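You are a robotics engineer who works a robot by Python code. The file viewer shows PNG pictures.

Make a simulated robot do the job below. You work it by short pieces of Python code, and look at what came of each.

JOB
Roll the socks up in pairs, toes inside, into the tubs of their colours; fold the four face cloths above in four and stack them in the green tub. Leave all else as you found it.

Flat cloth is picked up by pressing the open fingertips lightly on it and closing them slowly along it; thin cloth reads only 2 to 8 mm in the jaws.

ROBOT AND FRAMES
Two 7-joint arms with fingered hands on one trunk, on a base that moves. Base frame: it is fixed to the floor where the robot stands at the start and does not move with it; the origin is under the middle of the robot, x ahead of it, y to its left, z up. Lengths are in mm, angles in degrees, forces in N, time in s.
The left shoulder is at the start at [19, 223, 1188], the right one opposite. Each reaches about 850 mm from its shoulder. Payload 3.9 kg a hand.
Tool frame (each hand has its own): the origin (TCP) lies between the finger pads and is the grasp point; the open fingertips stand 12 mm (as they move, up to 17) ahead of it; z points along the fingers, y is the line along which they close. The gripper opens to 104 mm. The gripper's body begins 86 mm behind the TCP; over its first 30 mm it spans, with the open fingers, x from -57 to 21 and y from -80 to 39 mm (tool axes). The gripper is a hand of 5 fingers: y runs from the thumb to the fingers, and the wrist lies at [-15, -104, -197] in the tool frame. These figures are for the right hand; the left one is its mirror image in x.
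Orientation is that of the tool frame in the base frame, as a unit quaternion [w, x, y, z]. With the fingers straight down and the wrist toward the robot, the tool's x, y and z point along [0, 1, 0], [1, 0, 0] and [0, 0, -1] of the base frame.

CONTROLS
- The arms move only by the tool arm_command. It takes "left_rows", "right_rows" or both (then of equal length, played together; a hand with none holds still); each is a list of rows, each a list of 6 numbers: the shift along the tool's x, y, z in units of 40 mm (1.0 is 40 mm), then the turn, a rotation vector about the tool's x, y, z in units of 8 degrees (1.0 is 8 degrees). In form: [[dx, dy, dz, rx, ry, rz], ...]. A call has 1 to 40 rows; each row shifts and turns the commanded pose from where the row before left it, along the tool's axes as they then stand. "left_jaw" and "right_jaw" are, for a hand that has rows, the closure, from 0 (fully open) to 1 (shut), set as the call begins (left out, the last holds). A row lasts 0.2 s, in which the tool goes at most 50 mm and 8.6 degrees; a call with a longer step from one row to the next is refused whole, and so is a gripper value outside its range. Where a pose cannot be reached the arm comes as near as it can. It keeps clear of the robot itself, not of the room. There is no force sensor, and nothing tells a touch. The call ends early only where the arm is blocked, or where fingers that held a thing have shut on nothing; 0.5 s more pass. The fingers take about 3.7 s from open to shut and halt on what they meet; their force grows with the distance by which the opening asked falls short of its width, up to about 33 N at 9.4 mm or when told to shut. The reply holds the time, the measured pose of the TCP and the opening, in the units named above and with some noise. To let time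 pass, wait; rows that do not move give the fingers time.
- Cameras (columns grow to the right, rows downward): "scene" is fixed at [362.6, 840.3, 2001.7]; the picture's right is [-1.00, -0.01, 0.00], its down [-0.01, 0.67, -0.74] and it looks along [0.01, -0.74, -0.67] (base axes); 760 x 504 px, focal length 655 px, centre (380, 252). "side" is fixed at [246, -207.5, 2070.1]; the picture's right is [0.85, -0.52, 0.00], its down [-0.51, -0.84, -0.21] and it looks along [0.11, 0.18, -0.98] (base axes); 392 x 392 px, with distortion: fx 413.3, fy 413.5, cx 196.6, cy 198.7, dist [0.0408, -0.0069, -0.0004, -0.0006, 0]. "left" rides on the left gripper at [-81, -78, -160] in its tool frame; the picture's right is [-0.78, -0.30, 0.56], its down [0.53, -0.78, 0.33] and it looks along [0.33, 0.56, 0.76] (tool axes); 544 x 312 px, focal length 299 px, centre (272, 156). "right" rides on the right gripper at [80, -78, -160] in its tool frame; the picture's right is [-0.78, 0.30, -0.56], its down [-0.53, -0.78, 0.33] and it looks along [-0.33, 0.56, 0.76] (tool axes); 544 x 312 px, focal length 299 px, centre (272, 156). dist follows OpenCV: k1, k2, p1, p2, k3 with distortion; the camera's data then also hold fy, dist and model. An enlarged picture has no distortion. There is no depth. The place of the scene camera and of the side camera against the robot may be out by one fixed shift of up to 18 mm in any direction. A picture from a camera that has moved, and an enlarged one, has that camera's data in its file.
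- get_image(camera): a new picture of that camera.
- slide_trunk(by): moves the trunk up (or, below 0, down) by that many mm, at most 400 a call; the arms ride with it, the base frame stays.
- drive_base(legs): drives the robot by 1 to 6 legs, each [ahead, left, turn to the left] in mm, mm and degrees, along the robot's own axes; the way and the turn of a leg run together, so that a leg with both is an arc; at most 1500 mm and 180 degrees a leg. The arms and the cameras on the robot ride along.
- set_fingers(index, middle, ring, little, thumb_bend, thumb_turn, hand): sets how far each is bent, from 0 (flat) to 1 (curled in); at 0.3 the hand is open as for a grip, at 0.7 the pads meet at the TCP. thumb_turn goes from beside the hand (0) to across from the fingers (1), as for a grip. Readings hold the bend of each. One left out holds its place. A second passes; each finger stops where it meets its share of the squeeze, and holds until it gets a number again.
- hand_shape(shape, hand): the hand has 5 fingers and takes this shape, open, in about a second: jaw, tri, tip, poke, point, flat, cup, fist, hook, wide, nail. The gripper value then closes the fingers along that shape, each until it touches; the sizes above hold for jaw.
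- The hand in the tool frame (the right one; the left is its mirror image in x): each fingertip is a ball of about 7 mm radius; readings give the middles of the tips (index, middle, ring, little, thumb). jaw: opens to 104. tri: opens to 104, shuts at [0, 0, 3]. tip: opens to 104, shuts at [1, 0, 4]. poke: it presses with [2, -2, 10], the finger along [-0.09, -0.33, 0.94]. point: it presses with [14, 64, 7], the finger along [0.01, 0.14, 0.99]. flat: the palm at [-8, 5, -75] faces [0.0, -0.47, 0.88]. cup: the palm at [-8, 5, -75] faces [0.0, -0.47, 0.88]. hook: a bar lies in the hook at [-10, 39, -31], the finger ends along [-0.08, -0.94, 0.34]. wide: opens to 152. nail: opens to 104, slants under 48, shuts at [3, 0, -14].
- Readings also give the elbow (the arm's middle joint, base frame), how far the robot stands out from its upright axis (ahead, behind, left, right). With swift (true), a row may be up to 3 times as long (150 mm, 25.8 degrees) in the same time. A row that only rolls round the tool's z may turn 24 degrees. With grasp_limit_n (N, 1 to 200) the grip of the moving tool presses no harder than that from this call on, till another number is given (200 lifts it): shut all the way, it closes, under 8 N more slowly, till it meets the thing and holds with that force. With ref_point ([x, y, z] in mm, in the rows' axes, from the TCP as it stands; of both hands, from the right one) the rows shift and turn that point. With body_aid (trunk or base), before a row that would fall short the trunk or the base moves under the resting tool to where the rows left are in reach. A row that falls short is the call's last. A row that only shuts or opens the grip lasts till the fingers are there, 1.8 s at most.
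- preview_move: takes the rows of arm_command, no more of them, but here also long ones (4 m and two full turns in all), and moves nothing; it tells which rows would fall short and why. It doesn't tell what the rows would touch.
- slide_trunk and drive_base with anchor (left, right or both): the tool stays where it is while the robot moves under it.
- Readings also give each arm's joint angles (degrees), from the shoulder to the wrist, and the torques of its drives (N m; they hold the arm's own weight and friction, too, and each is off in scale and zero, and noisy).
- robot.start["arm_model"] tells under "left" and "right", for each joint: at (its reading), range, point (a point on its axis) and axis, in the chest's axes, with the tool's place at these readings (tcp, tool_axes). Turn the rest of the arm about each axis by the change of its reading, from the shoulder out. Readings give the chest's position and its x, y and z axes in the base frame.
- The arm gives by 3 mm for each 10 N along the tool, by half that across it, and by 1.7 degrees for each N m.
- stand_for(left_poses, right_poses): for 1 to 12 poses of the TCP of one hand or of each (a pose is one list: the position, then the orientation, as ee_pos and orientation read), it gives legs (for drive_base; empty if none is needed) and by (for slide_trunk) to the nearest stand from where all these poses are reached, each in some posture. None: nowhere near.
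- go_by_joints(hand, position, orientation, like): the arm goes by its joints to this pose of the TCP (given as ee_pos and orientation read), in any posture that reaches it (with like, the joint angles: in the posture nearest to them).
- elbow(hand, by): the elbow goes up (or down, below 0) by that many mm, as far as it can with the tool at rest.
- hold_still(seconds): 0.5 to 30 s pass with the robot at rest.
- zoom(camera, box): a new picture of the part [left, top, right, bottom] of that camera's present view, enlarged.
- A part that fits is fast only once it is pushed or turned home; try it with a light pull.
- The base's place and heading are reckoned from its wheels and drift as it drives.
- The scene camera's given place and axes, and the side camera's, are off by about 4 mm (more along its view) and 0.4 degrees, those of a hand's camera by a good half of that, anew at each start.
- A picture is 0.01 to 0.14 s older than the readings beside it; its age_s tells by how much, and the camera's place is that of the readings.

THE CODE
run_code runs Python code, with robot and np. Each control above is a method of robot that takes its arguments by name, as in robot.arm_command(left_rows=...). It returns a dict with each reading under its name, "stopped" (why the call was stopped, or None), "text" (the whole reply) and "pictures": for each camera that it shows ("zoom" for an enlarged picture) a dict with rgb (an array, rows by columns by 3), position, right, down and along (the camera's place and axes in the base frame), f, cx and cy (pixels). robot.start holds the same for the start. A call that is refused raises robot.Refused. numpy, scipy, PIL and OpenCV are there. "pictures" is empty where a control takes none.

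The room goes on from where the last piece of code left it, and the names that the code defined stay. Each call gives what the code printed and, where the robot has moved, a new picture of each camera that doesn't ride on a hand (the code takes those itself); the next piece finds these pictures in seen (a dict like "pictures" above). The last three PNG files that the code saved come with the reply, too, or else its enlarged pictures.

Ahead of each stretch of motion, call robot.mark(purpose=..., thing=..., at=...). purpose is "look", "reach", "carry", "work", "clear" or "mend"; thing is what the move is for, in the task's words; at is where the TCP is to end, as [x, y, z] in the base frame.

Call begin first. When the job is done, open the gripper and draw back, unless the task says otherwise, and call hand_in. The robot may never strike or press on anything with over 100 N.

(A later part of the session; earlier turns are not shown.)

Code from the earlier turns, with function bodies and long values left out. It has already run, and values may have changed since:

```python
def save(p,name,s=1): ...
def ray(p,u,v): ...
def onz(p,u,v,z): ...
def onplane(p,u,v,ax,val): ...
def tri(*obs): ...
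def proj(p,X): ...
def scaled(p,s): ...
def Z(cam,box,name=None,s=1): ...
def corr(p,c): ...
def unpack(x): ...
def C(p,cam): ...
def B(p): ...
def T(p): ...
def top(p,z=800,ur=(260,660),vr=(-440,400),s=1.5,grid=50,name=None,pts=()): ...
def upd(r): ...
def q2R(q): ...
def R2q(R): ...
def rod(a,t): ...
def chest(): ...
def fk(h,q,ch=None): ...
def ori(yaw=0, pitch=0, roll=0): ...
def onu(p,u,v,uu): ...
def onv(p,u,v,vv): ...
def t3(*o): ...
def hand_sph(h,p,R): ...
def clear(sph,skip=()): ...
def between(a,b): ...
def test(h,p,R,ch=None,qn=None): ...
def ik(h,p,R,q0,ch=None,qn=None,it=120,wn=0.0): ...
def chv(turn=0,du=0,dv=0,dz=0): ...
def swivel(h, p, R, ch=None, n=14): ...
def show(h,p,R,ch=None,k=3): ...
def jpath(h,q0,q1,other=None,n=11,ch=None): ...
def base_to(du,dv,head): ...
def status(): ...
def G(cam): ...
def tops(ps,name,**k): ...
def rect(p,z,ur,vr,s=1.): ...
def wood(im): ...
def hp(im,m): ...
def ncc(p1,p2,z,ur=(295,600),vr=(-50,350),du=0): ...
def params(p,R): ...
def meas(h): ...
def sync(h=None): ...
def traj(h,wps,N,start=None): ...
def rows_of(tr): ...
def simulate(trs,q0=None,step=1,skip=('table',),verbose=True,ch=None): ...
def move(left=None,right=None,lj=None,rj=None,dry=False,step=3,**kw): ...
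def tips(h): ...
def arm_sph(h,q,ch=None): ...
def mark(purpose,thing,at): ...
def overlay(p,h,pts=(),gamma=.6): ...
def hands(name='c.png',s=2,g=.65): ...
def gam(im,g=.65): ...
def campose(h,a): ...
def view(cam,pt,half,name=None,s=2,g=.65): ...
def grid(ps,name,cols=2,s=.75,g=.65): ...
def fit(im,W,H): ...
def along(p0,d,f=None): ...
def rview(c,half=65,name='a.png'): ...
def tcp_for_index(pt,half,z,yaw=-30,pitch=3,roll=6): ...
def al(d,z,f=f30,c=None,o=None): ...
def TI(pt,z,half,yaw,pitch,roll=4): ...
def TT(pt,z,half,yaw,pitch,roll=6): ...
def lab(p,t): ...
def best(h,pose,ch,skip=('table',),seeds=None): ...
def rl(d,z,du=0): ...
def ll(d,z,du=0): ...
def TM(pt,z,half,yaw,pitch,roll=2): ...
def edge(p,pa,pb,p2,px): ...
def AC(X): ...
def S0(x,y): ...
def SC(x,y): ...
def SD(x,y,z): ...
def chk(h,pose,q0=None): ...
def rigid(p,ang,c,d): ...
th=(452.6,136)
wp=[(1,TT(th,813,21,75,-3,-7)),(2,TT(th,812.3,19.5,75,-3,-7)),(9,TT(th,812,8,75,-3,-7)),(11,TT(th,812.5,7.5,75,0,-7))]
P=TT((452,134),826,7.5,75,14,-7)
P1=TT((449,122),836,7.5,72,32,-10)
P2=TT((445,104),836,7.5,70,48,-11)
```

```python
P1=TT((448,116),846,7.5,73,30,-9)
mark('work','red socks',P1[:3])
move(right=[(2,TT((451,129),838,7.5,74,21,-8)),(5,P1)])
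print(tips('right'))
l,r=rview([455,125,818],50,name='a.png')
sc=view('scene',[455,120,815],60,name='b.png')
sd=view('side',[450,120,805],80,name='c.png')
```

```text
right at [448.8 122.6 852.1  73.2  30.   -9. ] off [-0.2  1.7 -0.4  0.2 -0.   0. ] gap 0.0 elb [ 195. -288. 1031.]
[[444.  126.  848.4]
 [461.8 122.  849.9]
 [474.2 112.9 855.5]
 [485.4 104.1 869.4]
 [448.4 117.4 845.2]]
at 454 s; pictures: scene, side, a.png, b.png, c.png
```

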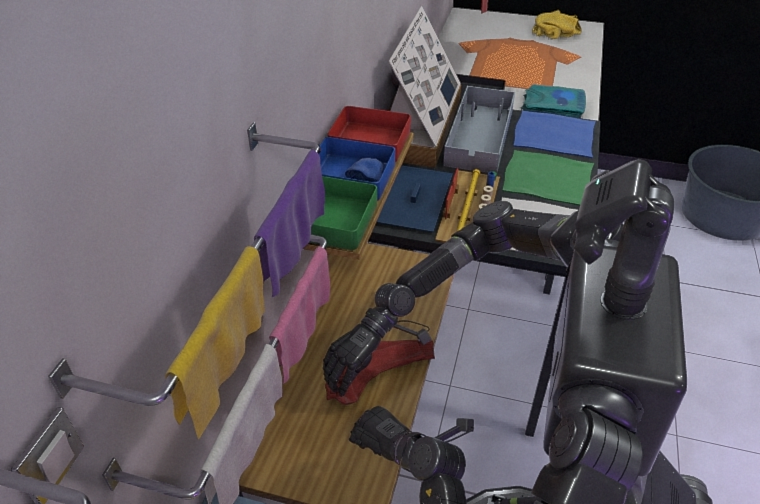

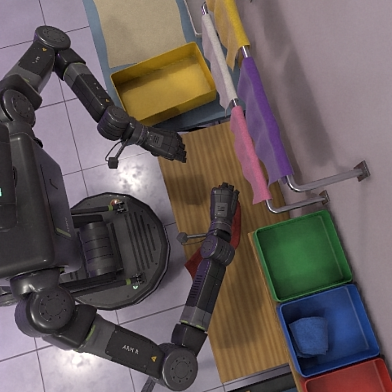

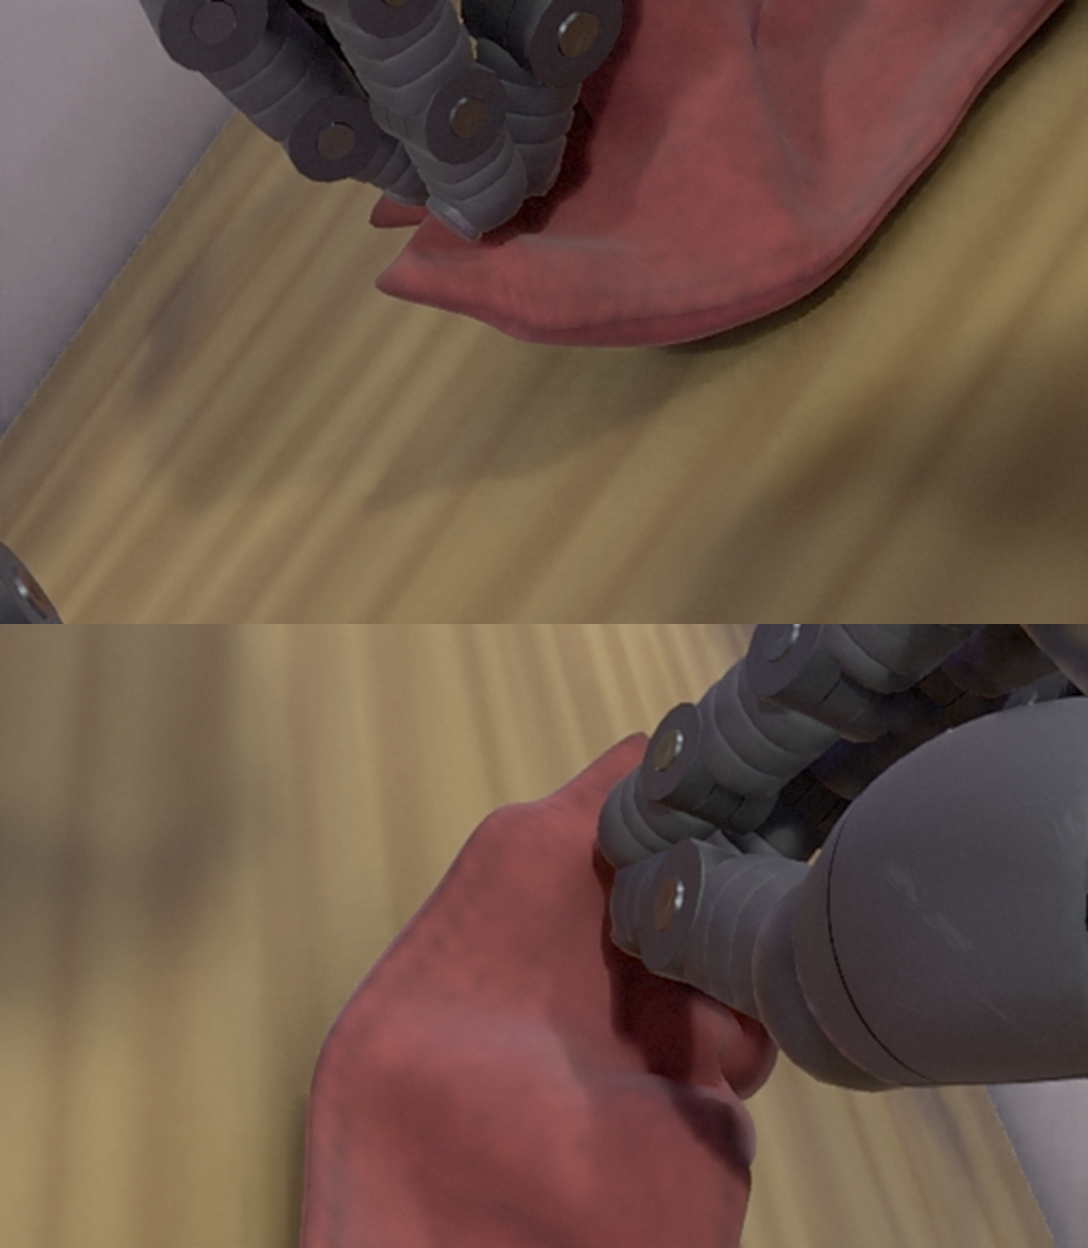

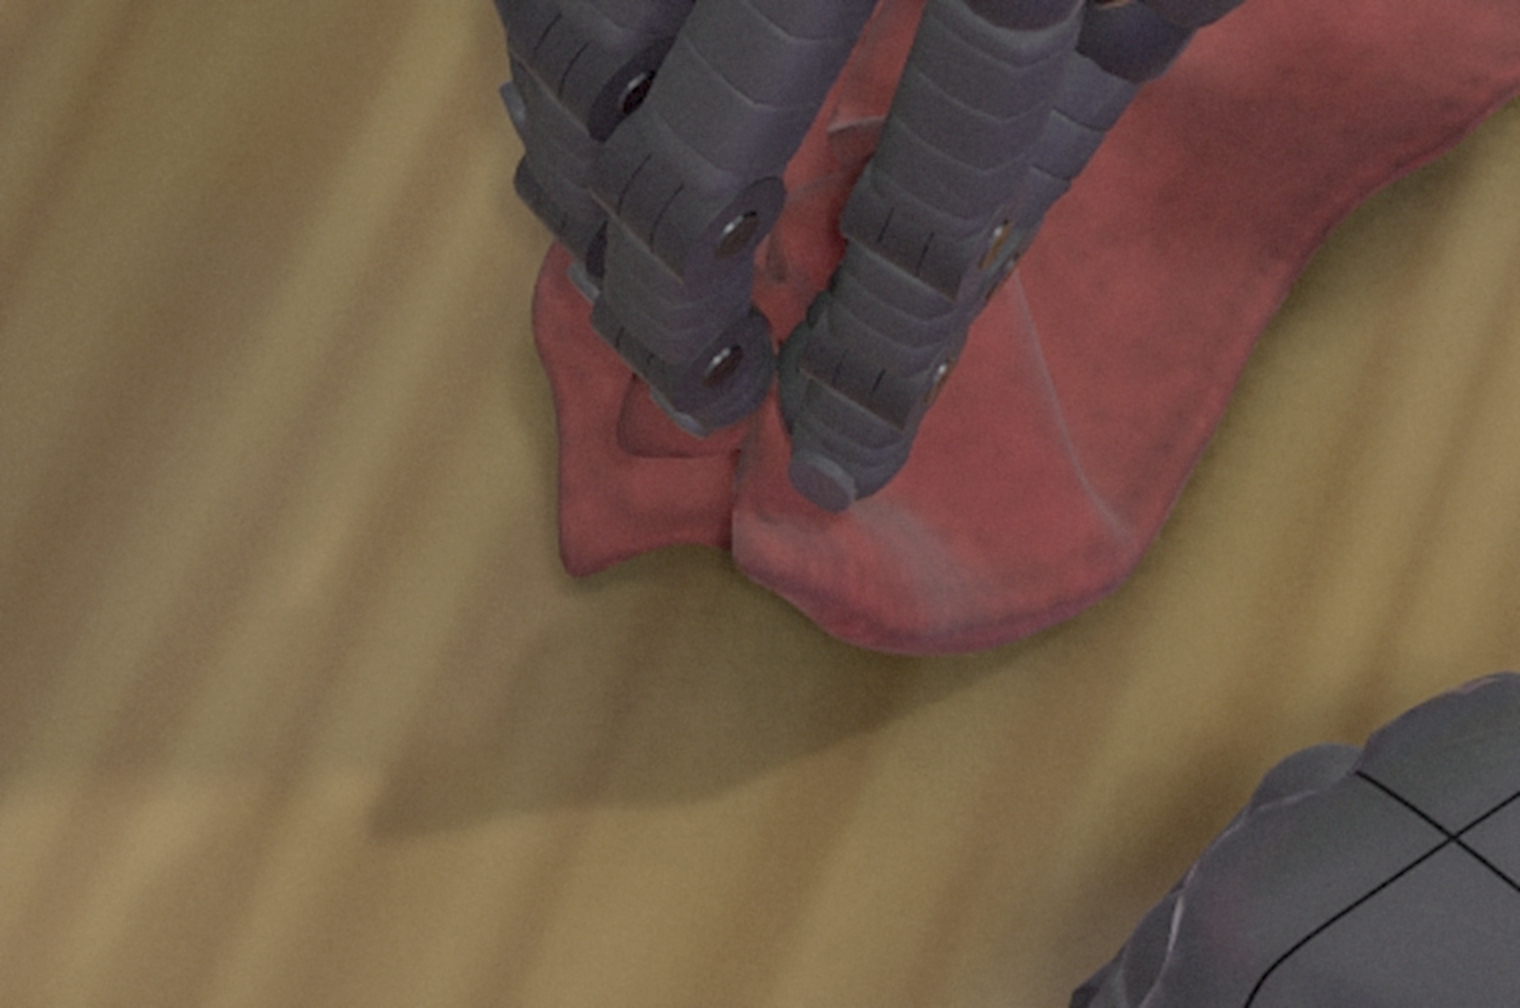

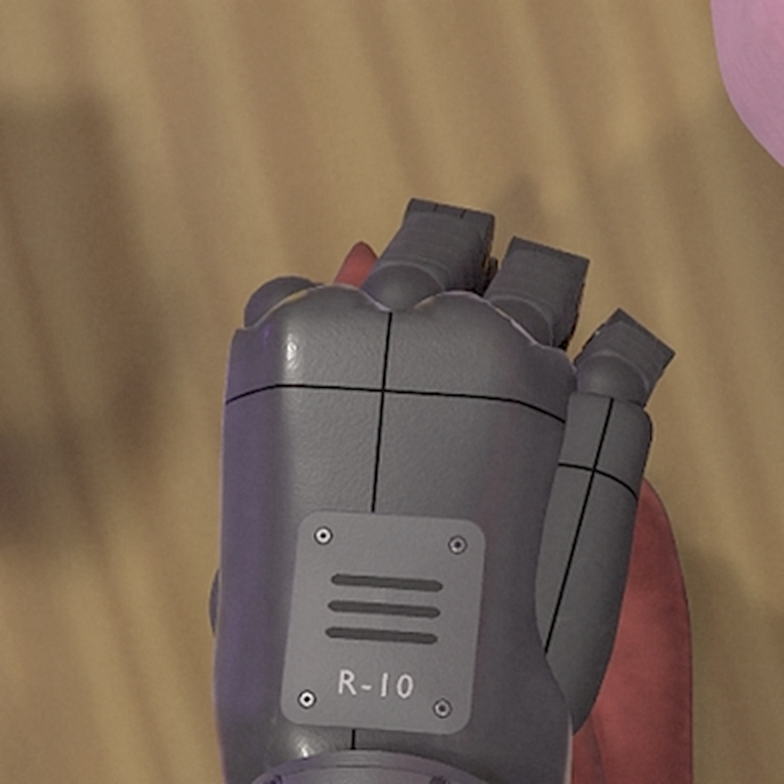

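```python
print('A outer tip',T(onz(sc,575,575,803)),'A notch',T(onz(sc,690,545,808)),'A corner',T(onz(sc,535,300,804)))
print('B tip',t3((l,375,287),(r,641,733-624)))
print('B corner',t3((l,520,340),(r,492,812-624)))
print('B inner edge kink',t3((l,825,278),(r,322,1055-624)), T(onz(sc,1135,565,808)))
s0=view('scene',[455,130,815],60)
```

```text
A outer tip [478.41935821 126.61084143 803.        ] A notch [465.13911118 122.16641441 808.        ] A corner [495.96256612  90.68502762 804.        ]
B tip (array([451., 144., 849.]), [0.0, 0.0])
B corner (array([438., 138., 829.]), [1.6, 1.6])
B inner edge kink (array([419., 105., 806.]), [0.3, 0.3]) [413.10491003 110.74779381 808.        ]
at 454 s; pictures: 1216_zoom.png
```

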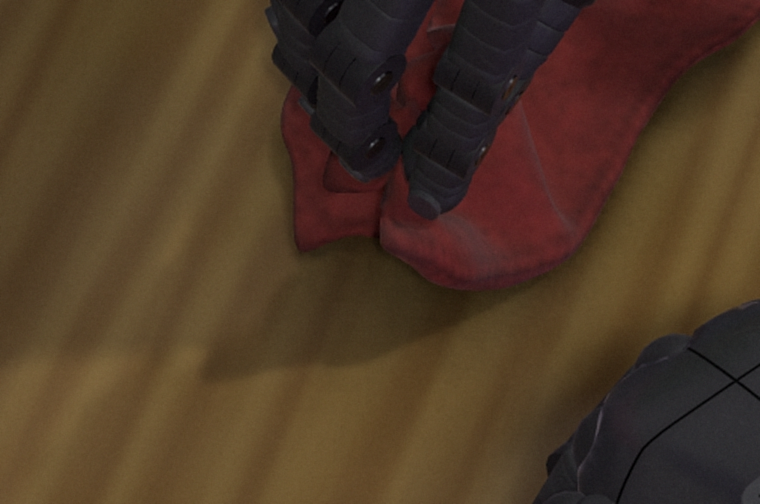

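```python
P1=TT((455,99),845,7.5,74,28,-8);P2=TT((461,92),832,7.5,76,19,-7);P3=TT((462,95),825,7.5,77,12,-6)
wp=[(3,P1),(6,P2),(8,P3)]
move(right=wp,dry=True,step=4)
mark('work','red socks',P3[:3])
move(right=wp)
print(tips('right'))
l,r=rview([455,100,815],55,name='a.png')
sc=view('scene',[455,90,815],65,name='b.png')
```

```text
max step 8.0 4.4
 0 r [ 54  41 -77  97  97 -16 -48] e0 [(69, 'lowcloth', 'palm'), (80, 'shelf', 'wrist')] | (93, 'fm', 'fm')
 4 r [ 55  41 -75  93 103 -24 -53] e0 [(59, 'lowcloth', 'heel'), (61, 'shelf', 'wrist')] | (113, 'fm', 'fm')
 8 r [ 65  36 -84  89  92 -34 -40] e0 [(32, 'shelf', 'wrist'), (36, 'lowcloth', 'flange')] | (115, 'fm', 'kn')
every row is in reach
right fingertips at the last pose, as now bent (base frame): [[470.0, -20.0, 825.0], [486.0, -27.0, 826.0], [498.0, -37.0, 832.0], [510.0, -44.0, 845.0], [472.0, -30.0, 823.0]]
right at [463.7 103.4 828.8  77.2  12.1  -6.2] off [ 0.6  1.9 -0.9  0.2  0.1 -0.2] gap 0.0 elb [ 235. -263. 1064.]
[[458.3 105.3 825. ]
 [476.4 103.1 825.2]
 [490.2  96.8 831.3]
 [503.7  93.3 845.5]
 [463.2  96.5 823.7]]
at 456 s; pictures: scene, side, a.png, b.png
```

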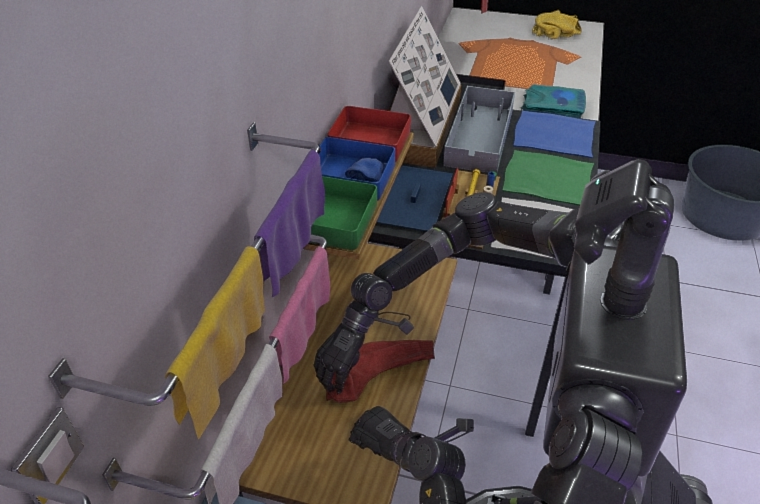

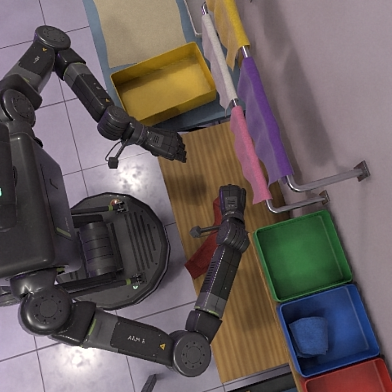

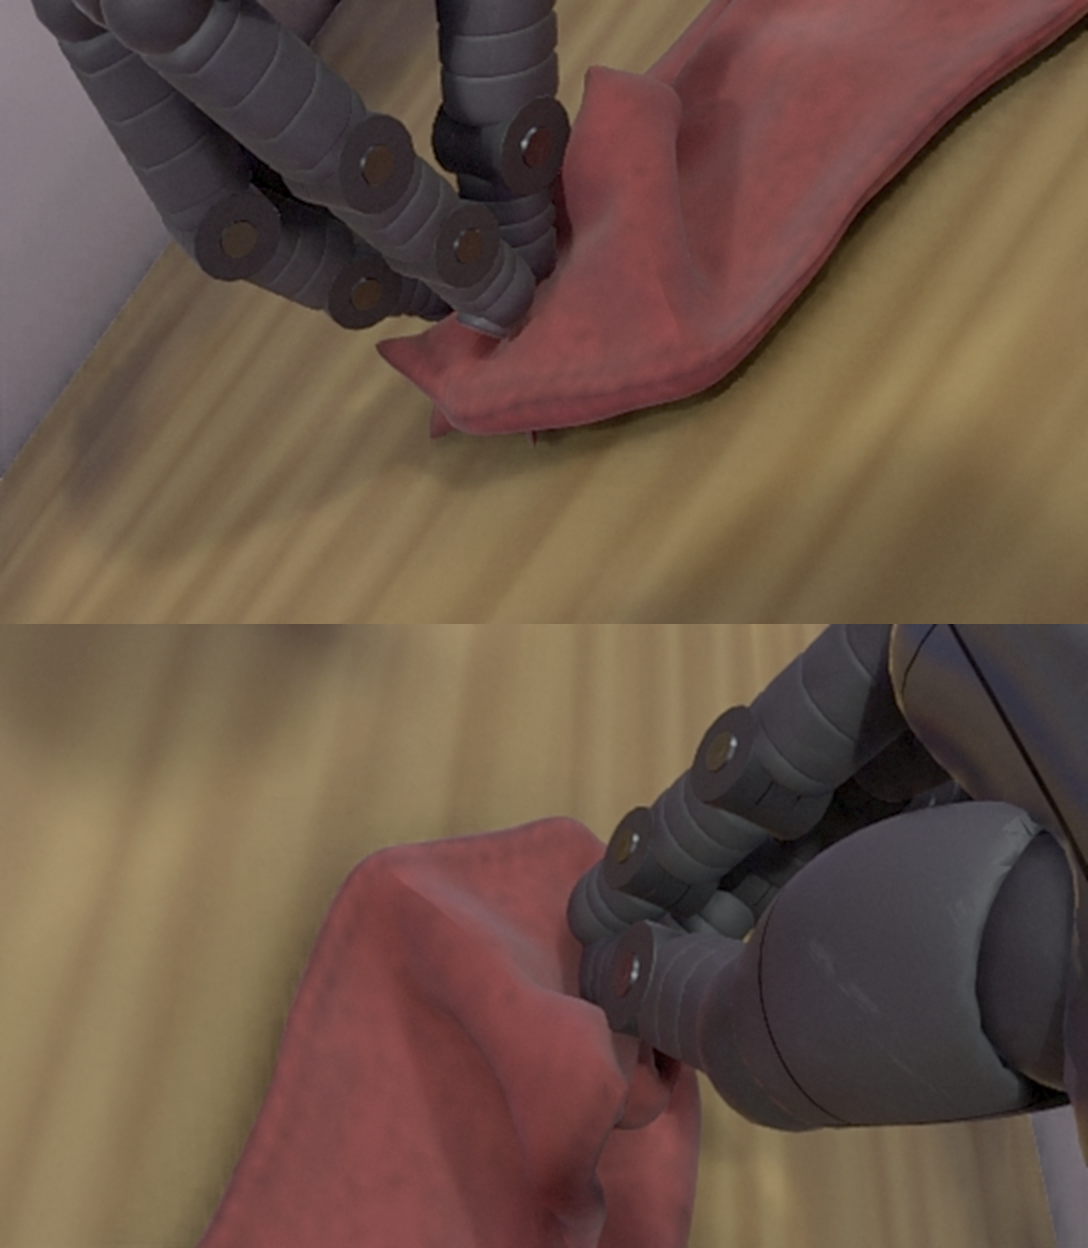

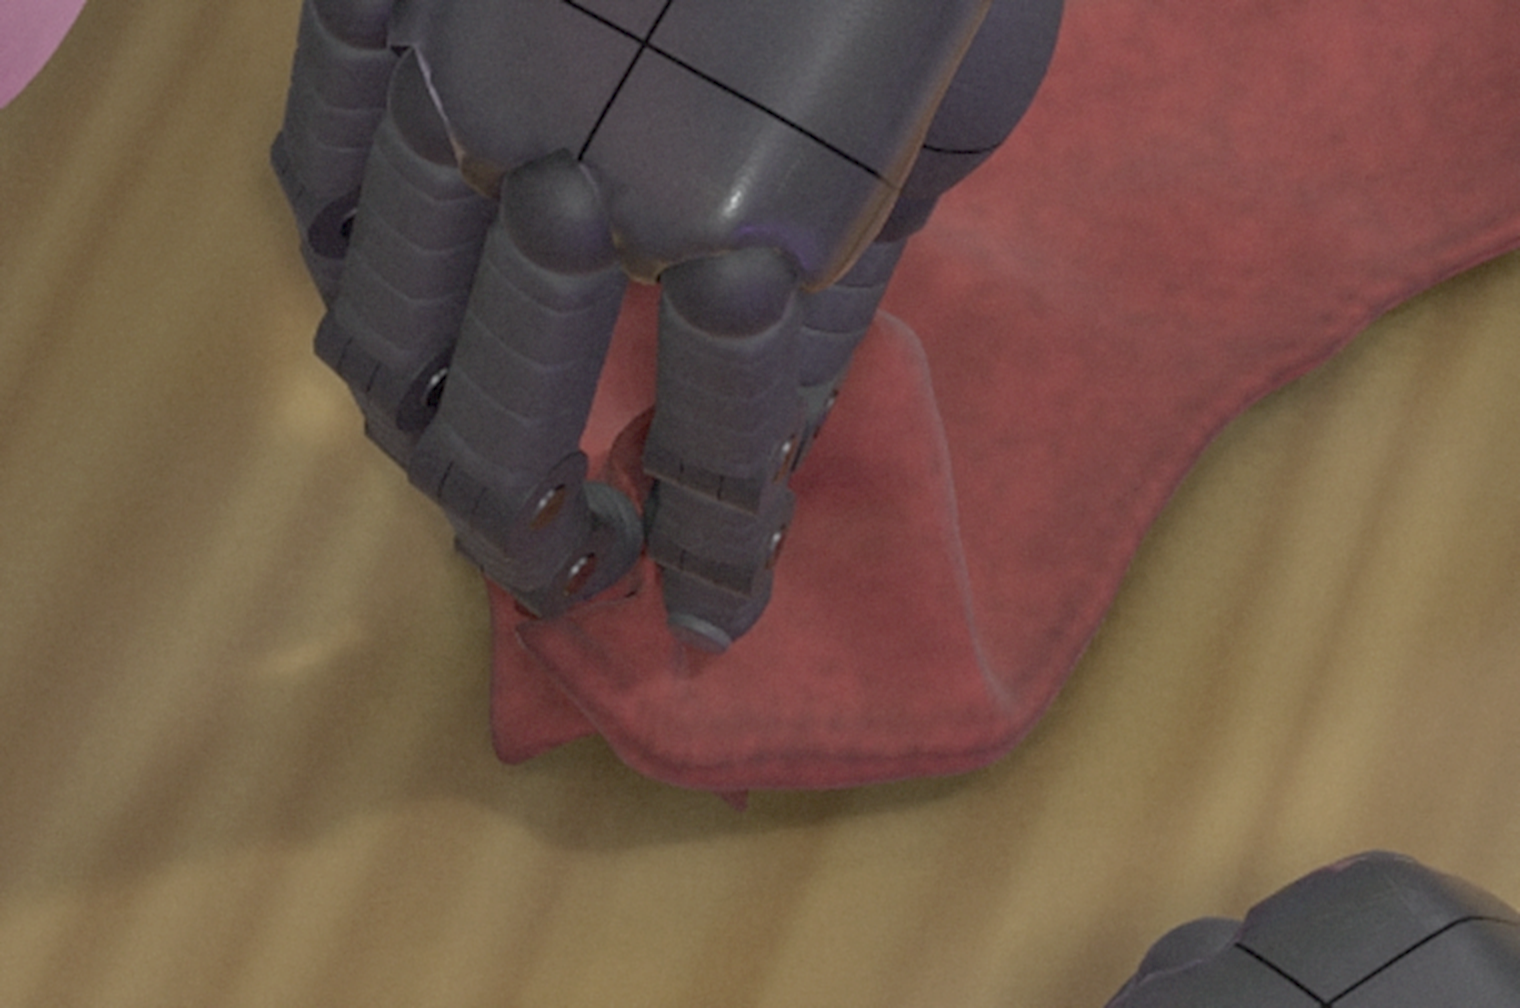

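```python
P1=[462,104,842,76,12,-6];P2=[458,100,853,74,12,-7]
mark('reach','red socks',P2[:3])
move(right=[(1,[463,102.5,831,77,12,-6]),(4,P1),(7,P2),(9,P2)],rj=0.42)
print(tips('right'))
l,r=rview([455,95,815],55,name='a.png')
sc=view('scene',[455,90,815],65,name='b.png')
```

```text
right at [458.4 102.2 852.3  74.2  12.2  -6.9] off [ 0.4  2.2 -0.7  0.2  0.2  0.1] gap 60.0 elb [ 233. -274. 1078.]
[[462.8 139.3 855.9]
 [478.7 134.6 857.2]
 [493.  129.8 862.3]
 [507.3 125.2 876.9]
 [449.   67.  841.4]]
at 458 s; pictures: scene, side, a.png, b.png
```

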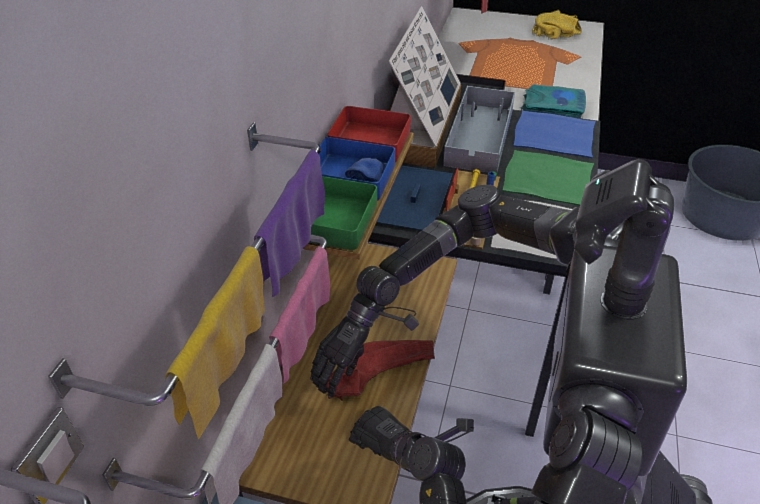

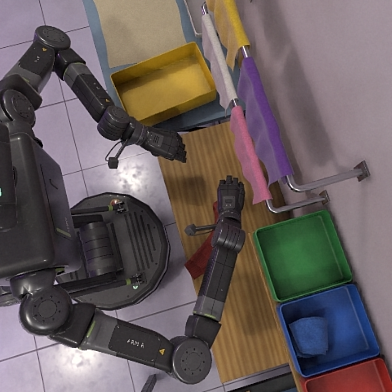

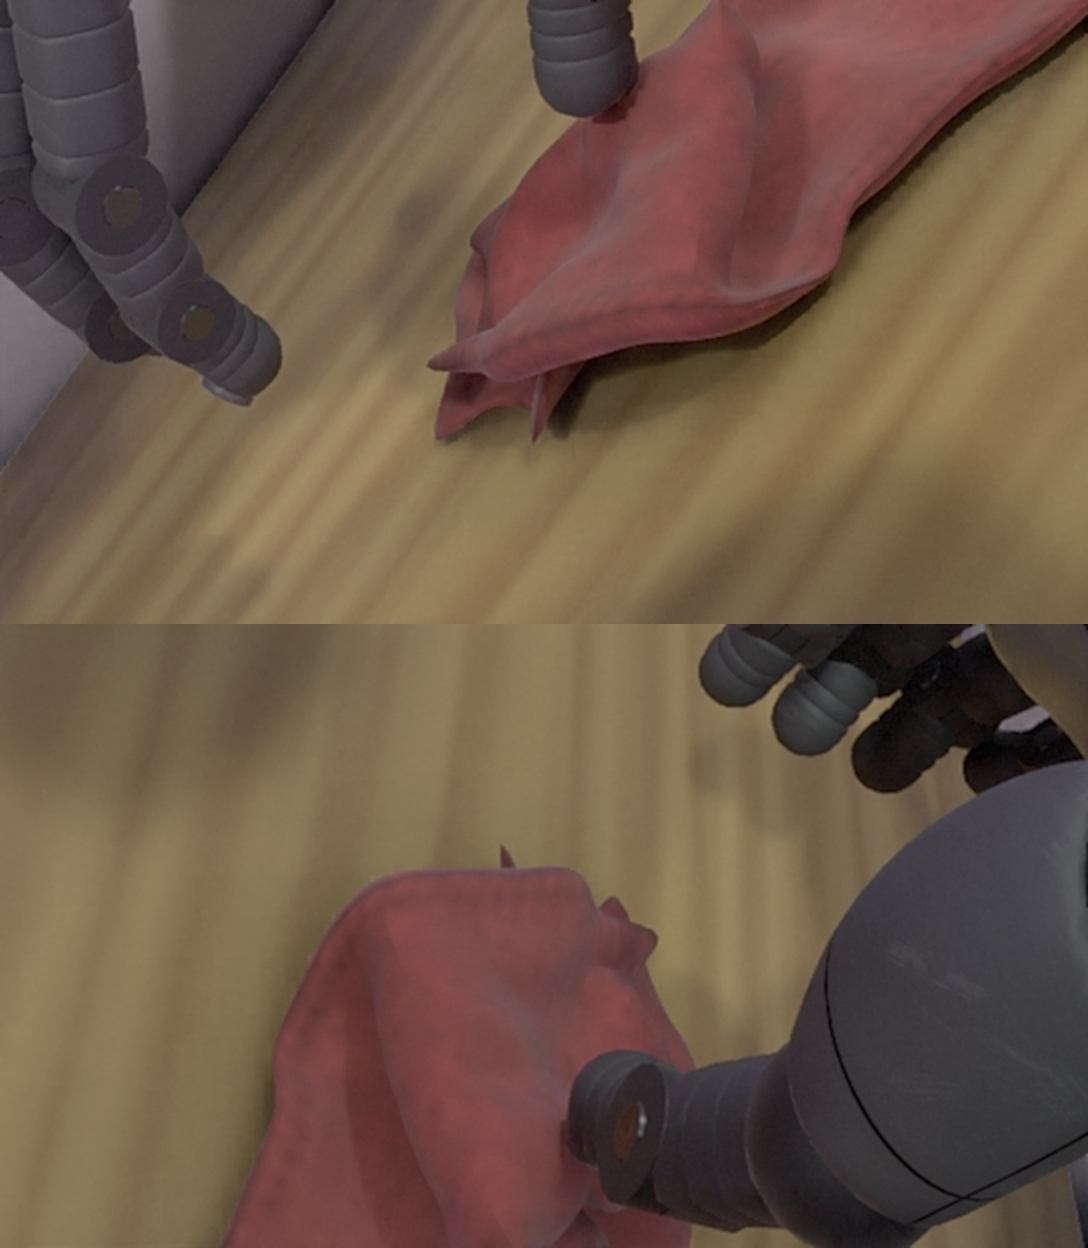

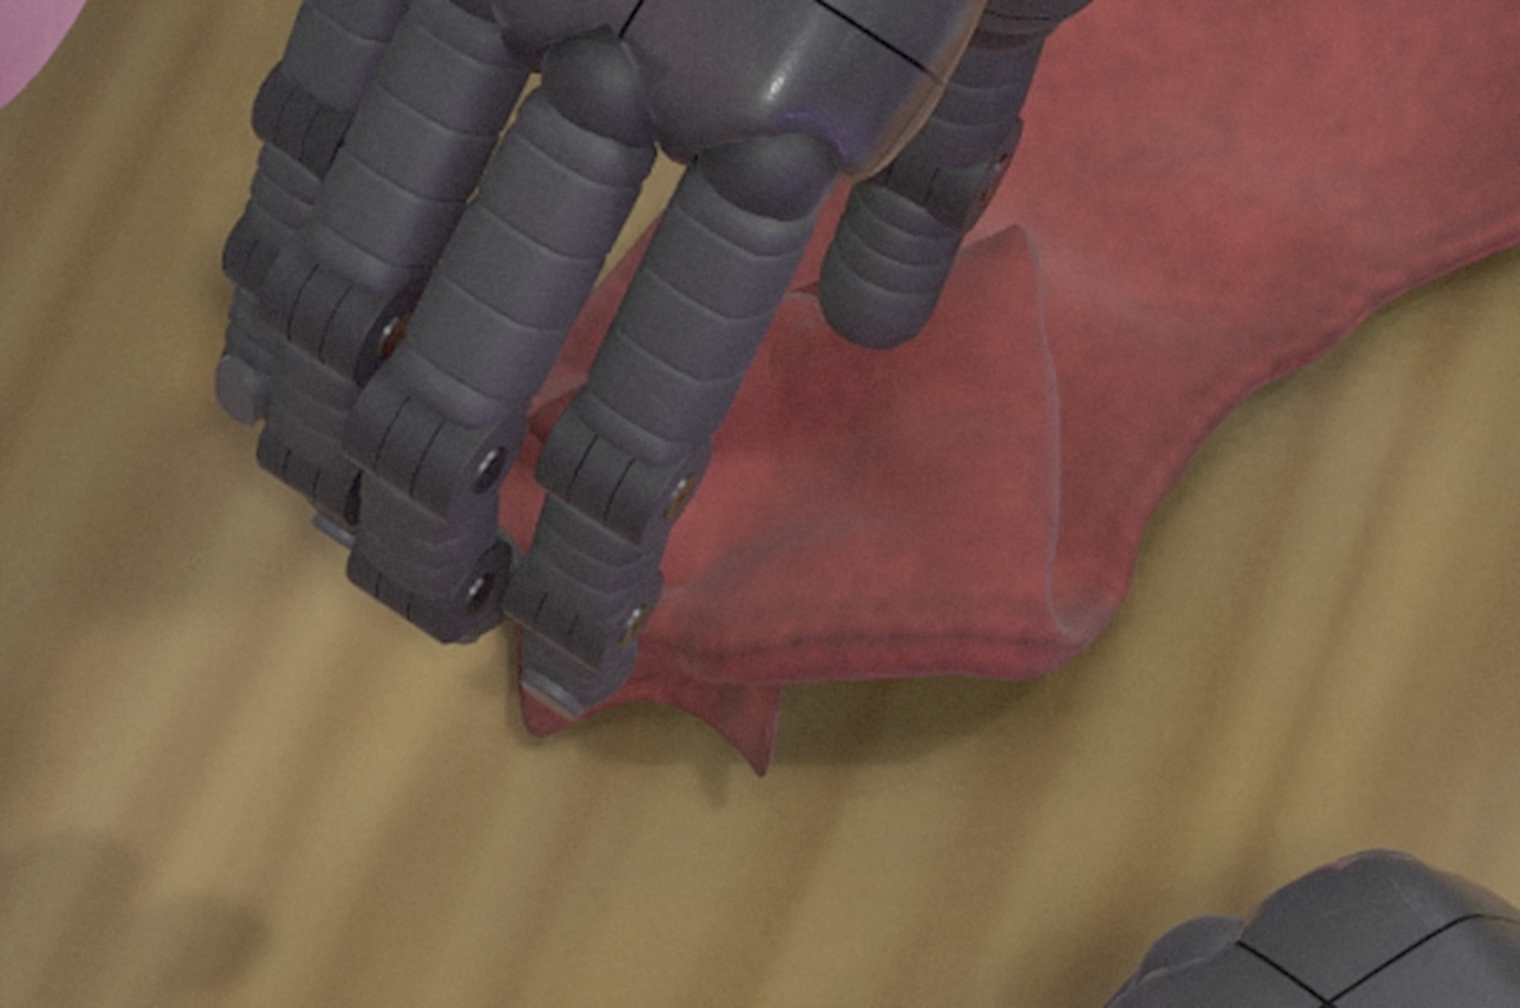

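```python
print('A in tip',t3((l,533,441),(r,501,846-624)), T(onz(sc,765,775,801.5)))
print('A out tip',t3((l,436,439),(r,611,898-624)), T(onz(sc,540,737,801.5)))
print('A notch',t3((l,500,406),(sc,660,700)))
print('B tip',t3((l,429,364),(r,657,940-624)))
print('B corner',t3((l,505,378),(r,578,874-624)))
print('B inner kink',t3((l,830,275),(r,365,890-624)),t3((l,830,275),(sc,1085,645)))
print('pleat peak',t3((l,722,2),(sc,1018,227)))
l2,r2=rview([440,60,815],90,name='a.png')
sd=view('side',[420,40,805],130,name='c.png')
```

```text
A in tip (array([449., 116., 807.]), [0.3, 0.3]) [446.54788121 119.3805205  801.5       ]
A out tip (array([481., 115., 802.]), [0.1, 0.1]) [476.25043865 121.5496325  801.5       ]
A notch (array([462., 112., 806.]), [2.4, 2.4])
B tip (array([485., 104., 811.]), [0.4, 0.4])
B corner (array([458., 109., 816.]), [2.6, 2.6])
B inner kink (array([406.,  90., 821.]), [9.4, 9.4]) (array([413.,  82., 801.]), [5.8, 5.8])
pleat peak (array([432.,  51., 837.]), [2.2, 2.2])
at 458 s; pictures: a.png, c.png
```

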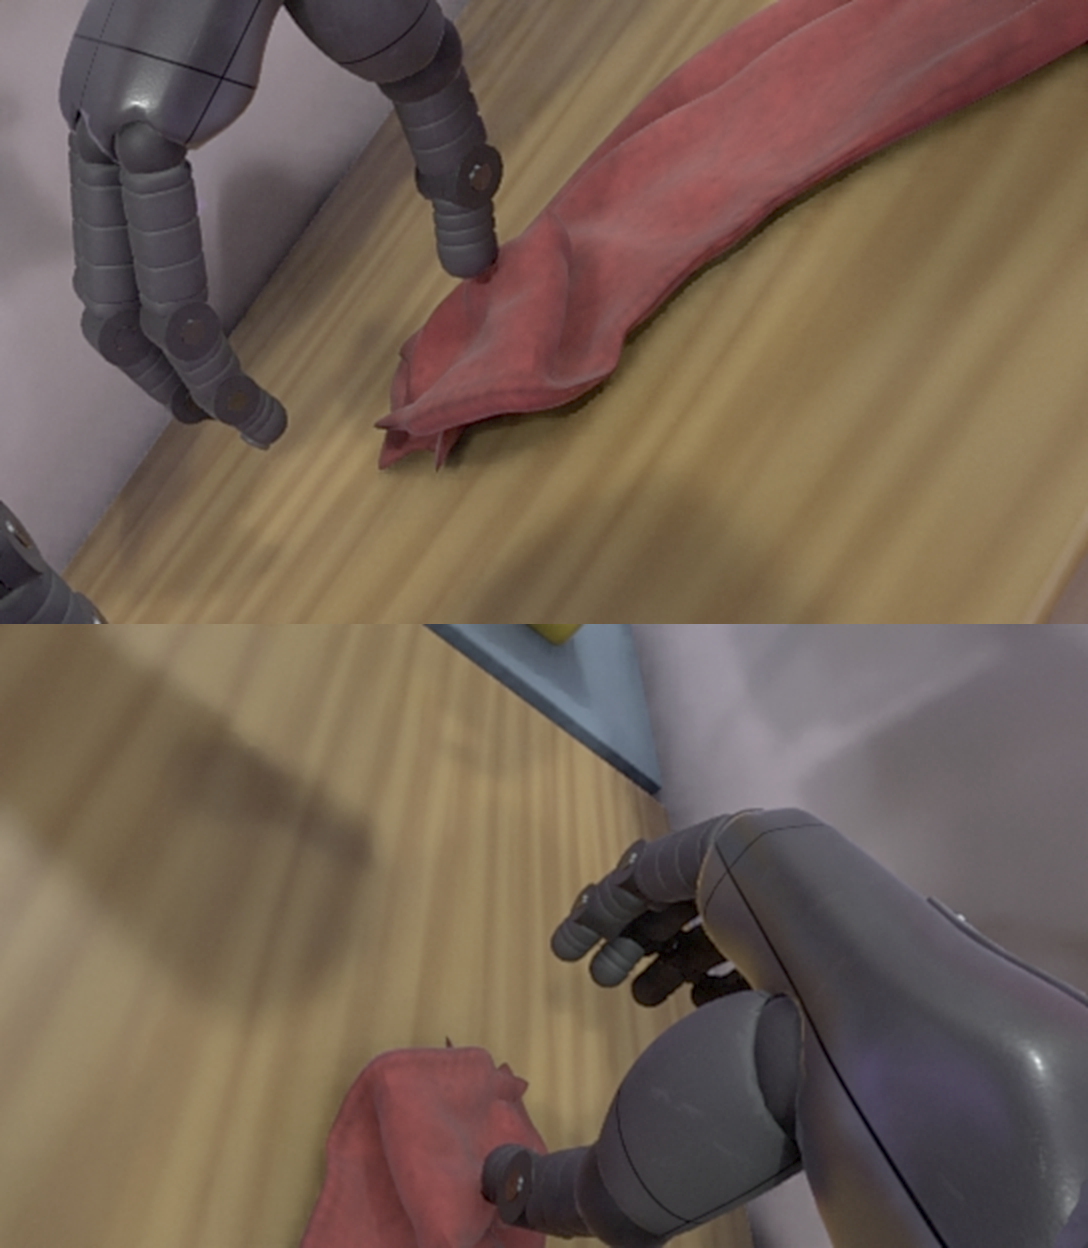

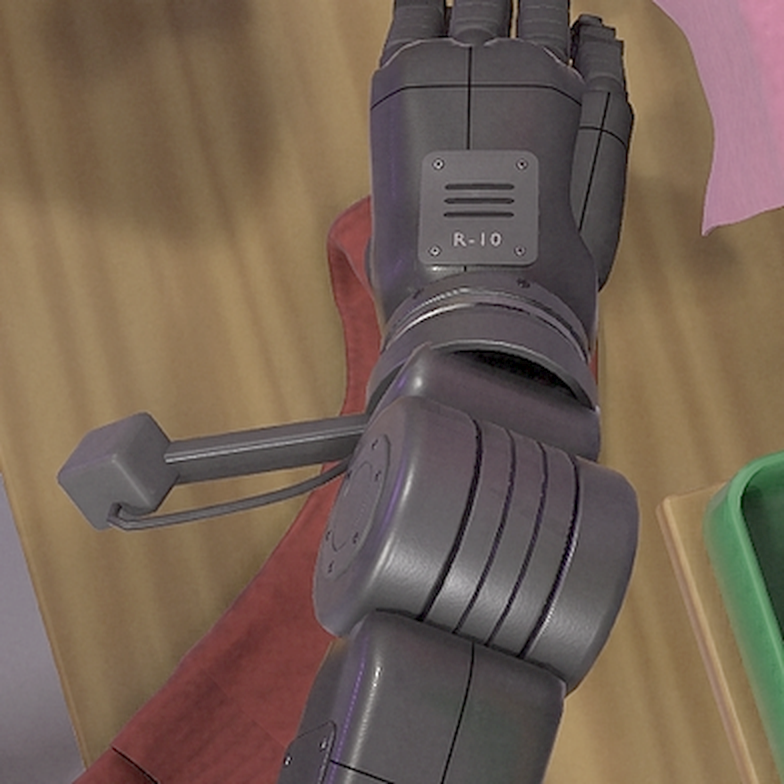

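```python
th=(452,48)
PA=TT(th,814.5,40,77,-3,-8)
Pm=TT((451,48),838,40,76,10,-8)
wp=[(3,Pm),(6,TT(th,819,40,77,2,-8)),(8,PA),(16,TT(th,813,13,77,-5,-8))]
move(right=wp,dry=True,step=2)
```

```text
max step 10.0 3.1
 0 r [ 67  38 -86  95  84 -33 -27] e0 [(18, 'shelf', 'wrist'), (34, 'lowcloth', 'flange')] | (107, 'fm', 'kn')
 2 r [ 68  39 -86  94  86 -34 -30] e0 [(16, 'shelf', 'wrist'), (33, 'lowcloth', 'flange')] | (116, 'fm', 'kn')
 4 r [ 68  38 -87  93  85 -36 -31] e0 [(16, 'shelf', 'wrist'), (31, 'lowcloth', 'flange')] | (118, 'fm', 'kn')
 6 r [ 70  35 -89  90  82 -40 -28] e0 [(23, 'shelf', 'wrist'), (30, 'lowcloth', 'wrist')] | (119, 'fm', 'kn')
 8 r [ 72  32 -91  89  79 -43 -24] e0 [(22, 'lowcloth', 'wrist'), (23, 'shelf', 'fore')] | (119, 'fm', 'kn')
10 r [ 72  32 -92  89  79 -44 -24] e0 [(22, 'lowcloth', 'wrist'), (23, 'shelf', 'fore')] | (121, 'fm', 'kn')
12 r [ 72  33 -92  90  79 -45 -24] e0 [(23, 'shelf', 'fore'), (25, 'lowcloth', 'wrist')] | (127, 'fm', 'kn')
14 r [ 72  35 -92  90  79 -45 -25] e0 [(20, 'shelf', 'wrist'), (29, 'lowcloth', 'wrist')] | (132, 'fm', 'kn')
16 r [ 72  35 -92  91  79 -45 -25] e0 [(19, 'shelf', 'wrist'), (32, 'lowcloth', 'wrist')] | (135, 'fm', 'kn')
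every row is in reach
right fingertips at the last pose, as now bent (base frame): [[468.0, -25.0, 806.0], [483.0, -33.0, 809.0], [496.0, -40.0, 814.0], [510.0, -43.0, 829.0], [437.0, -94.0, 815.0]]
at 458 s; pictures: scene, side
```

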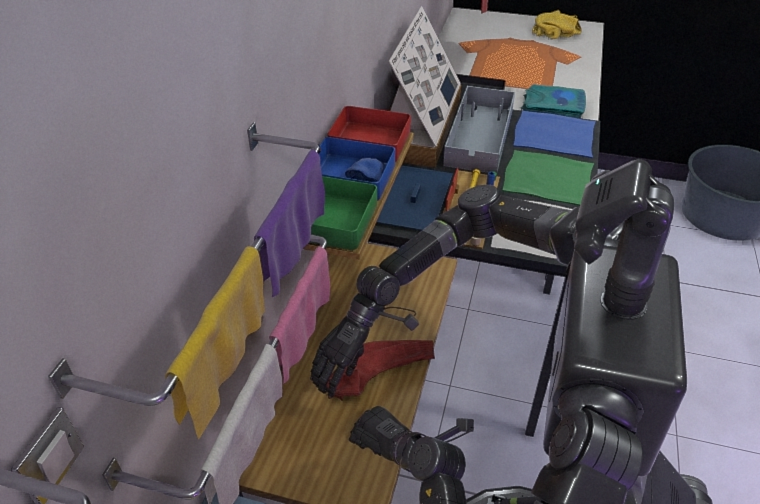

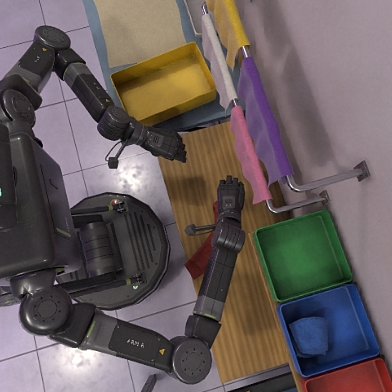

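```python
th=(448,47)
PA=TT(th,815,42.5,73,-2.5,-9)
Pm=TT((446,45),840,41,72,13,-9)
wp=[(3,Pm),(6,TT(th,821,42.5,73,3,-9)),(8,PA)]
trs={'right':traj('right',wp,8)};simulate(trs,step=2)
mark('reach','red socks',PA[:3])
move(right=wp,rj=0.32)
print(tips('right'))
l,r=rview([455,90,815],60,name='a.png')
sc=view('scene',[455,90,815],65,name='b.png')
```

```text
0 r [ 67  38 -86  95  84 -33 -27] e0 [(18, 'shelf', 'wrist'), (34, 'lowcloth', 'flange')] | (107, 'fm', 'kn')
 2 r [ 67  41 -86  97  80 -31 -24] e0 [(26, 'shelf', 'wrist'), (41, 'lowcloth', 'heel')] | (117, 'fm', 'kn')
 4 r [ 67  41 -86  97  77 -31 -22] e0 [(27, 'shelf', 'wrist'), (43, 'lowcloth', 'heel')] | (119, 'fm', 'kn')
 6 r [ 69  36 -89  93  74 -38 -18] e0 [(28, 'shelf', 'wrist'), (38, 'lowcloth', 'flange')] | (117, 'fm', 'kn')
 8 r [ 71  33 -91  91  72 -43 -16] e0 [(31, 'shelf', 'fore'), (32, 'lowcloth', 'wrist')] | (118, 'fm', 'kn')
right at [460.4  89.2 815.6  73.   -2.2  -9.2] off [ 0.4  1.4 -0.7 -0.   0.3 -0.2] gap 71.0 elb [ 254. -247. 1086.]
[[467.7 130.6 809.4]
 [484.2 126.  811.6]
 [498.  122.9 816.8]
 [510.9 119.6 834.2]
 [449.4  48.3 814.7]]
at 460 s; pictures: scene, side, a.png, b.png
```

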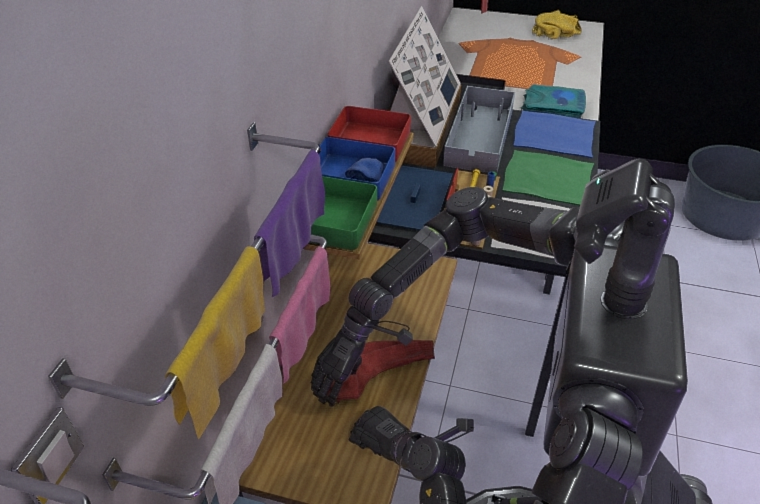

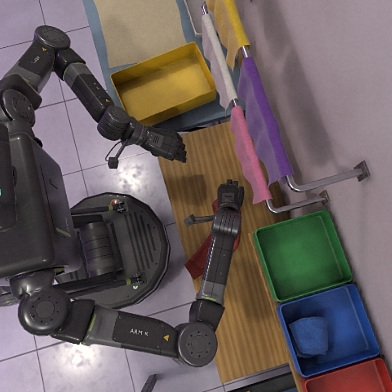

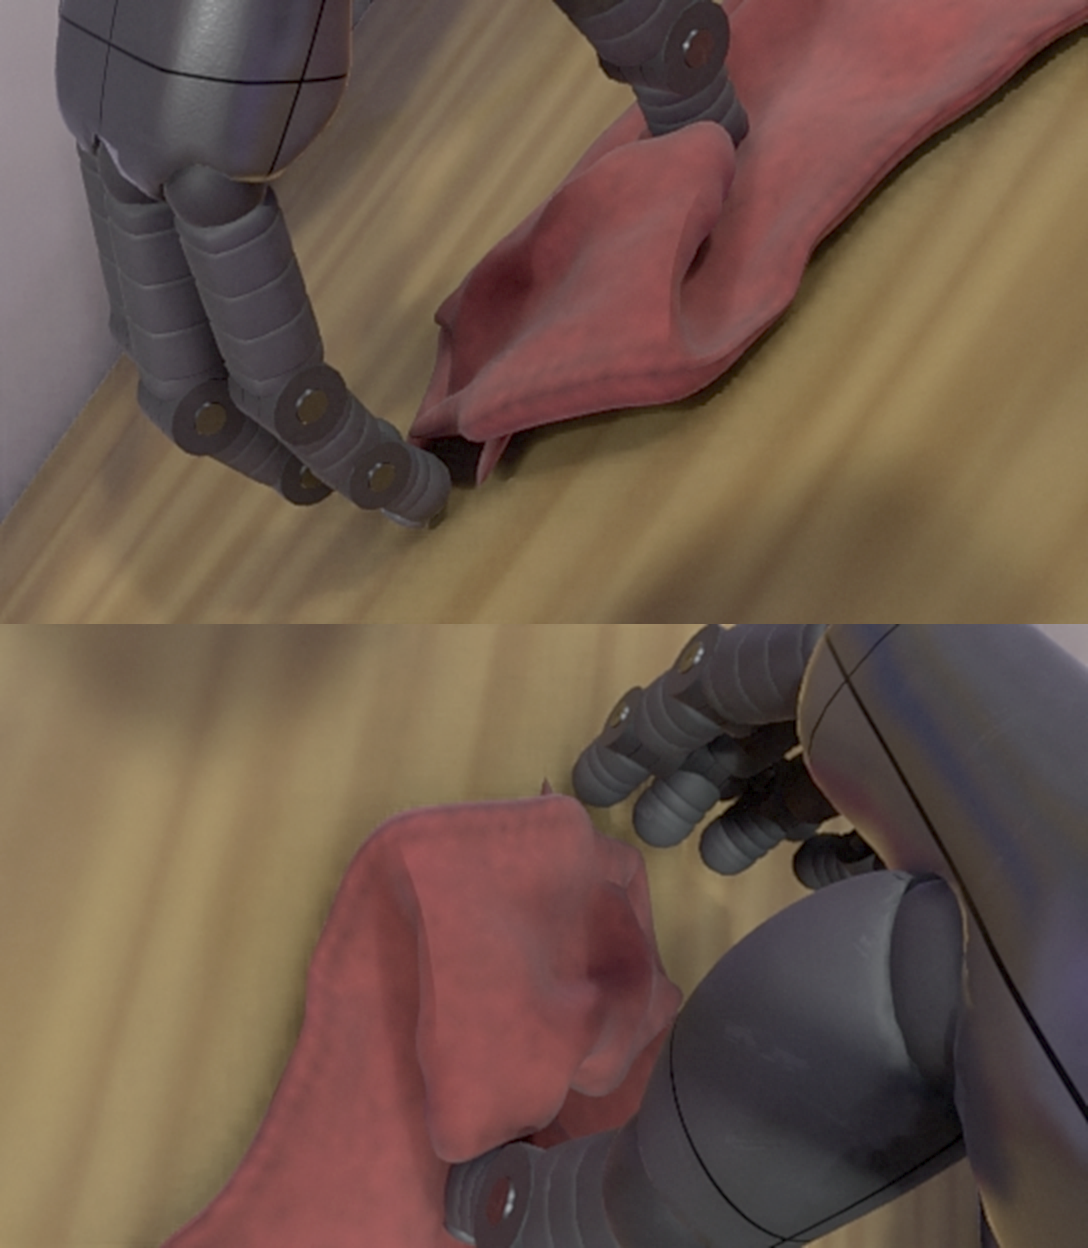

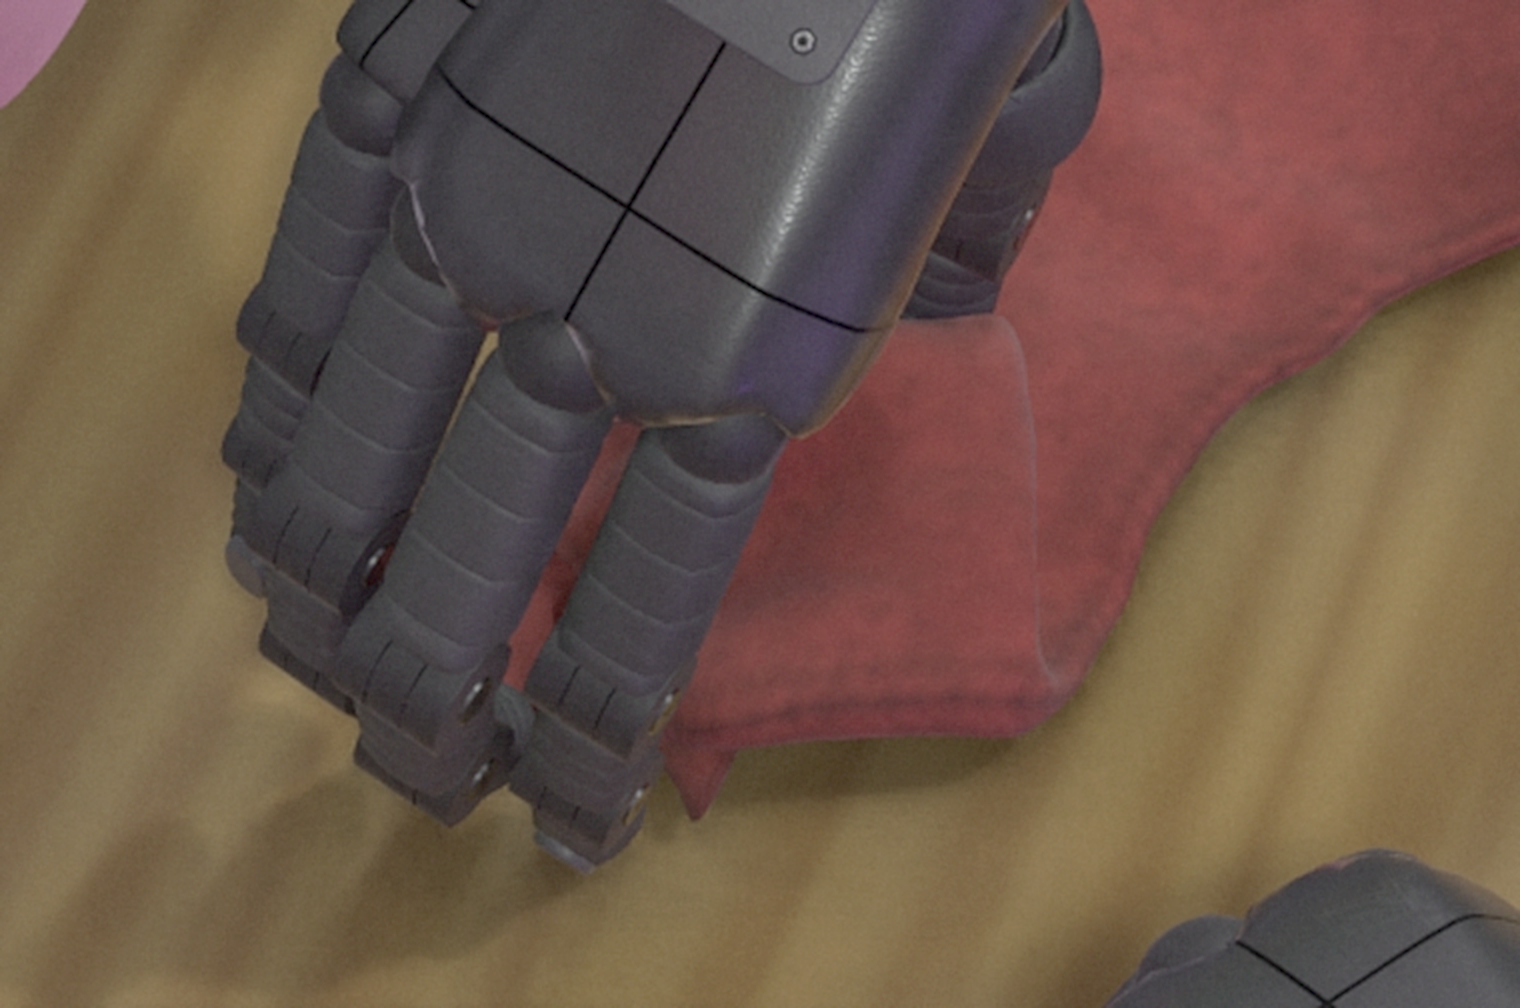

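```python
l=view('left',[463,118,810],22,name='a.png',g=0.45)
r=view('right',[463,118,810],22,name='b.png',g=0.5)
```

```text
at 460 s; pictures: a.png, b.png
```

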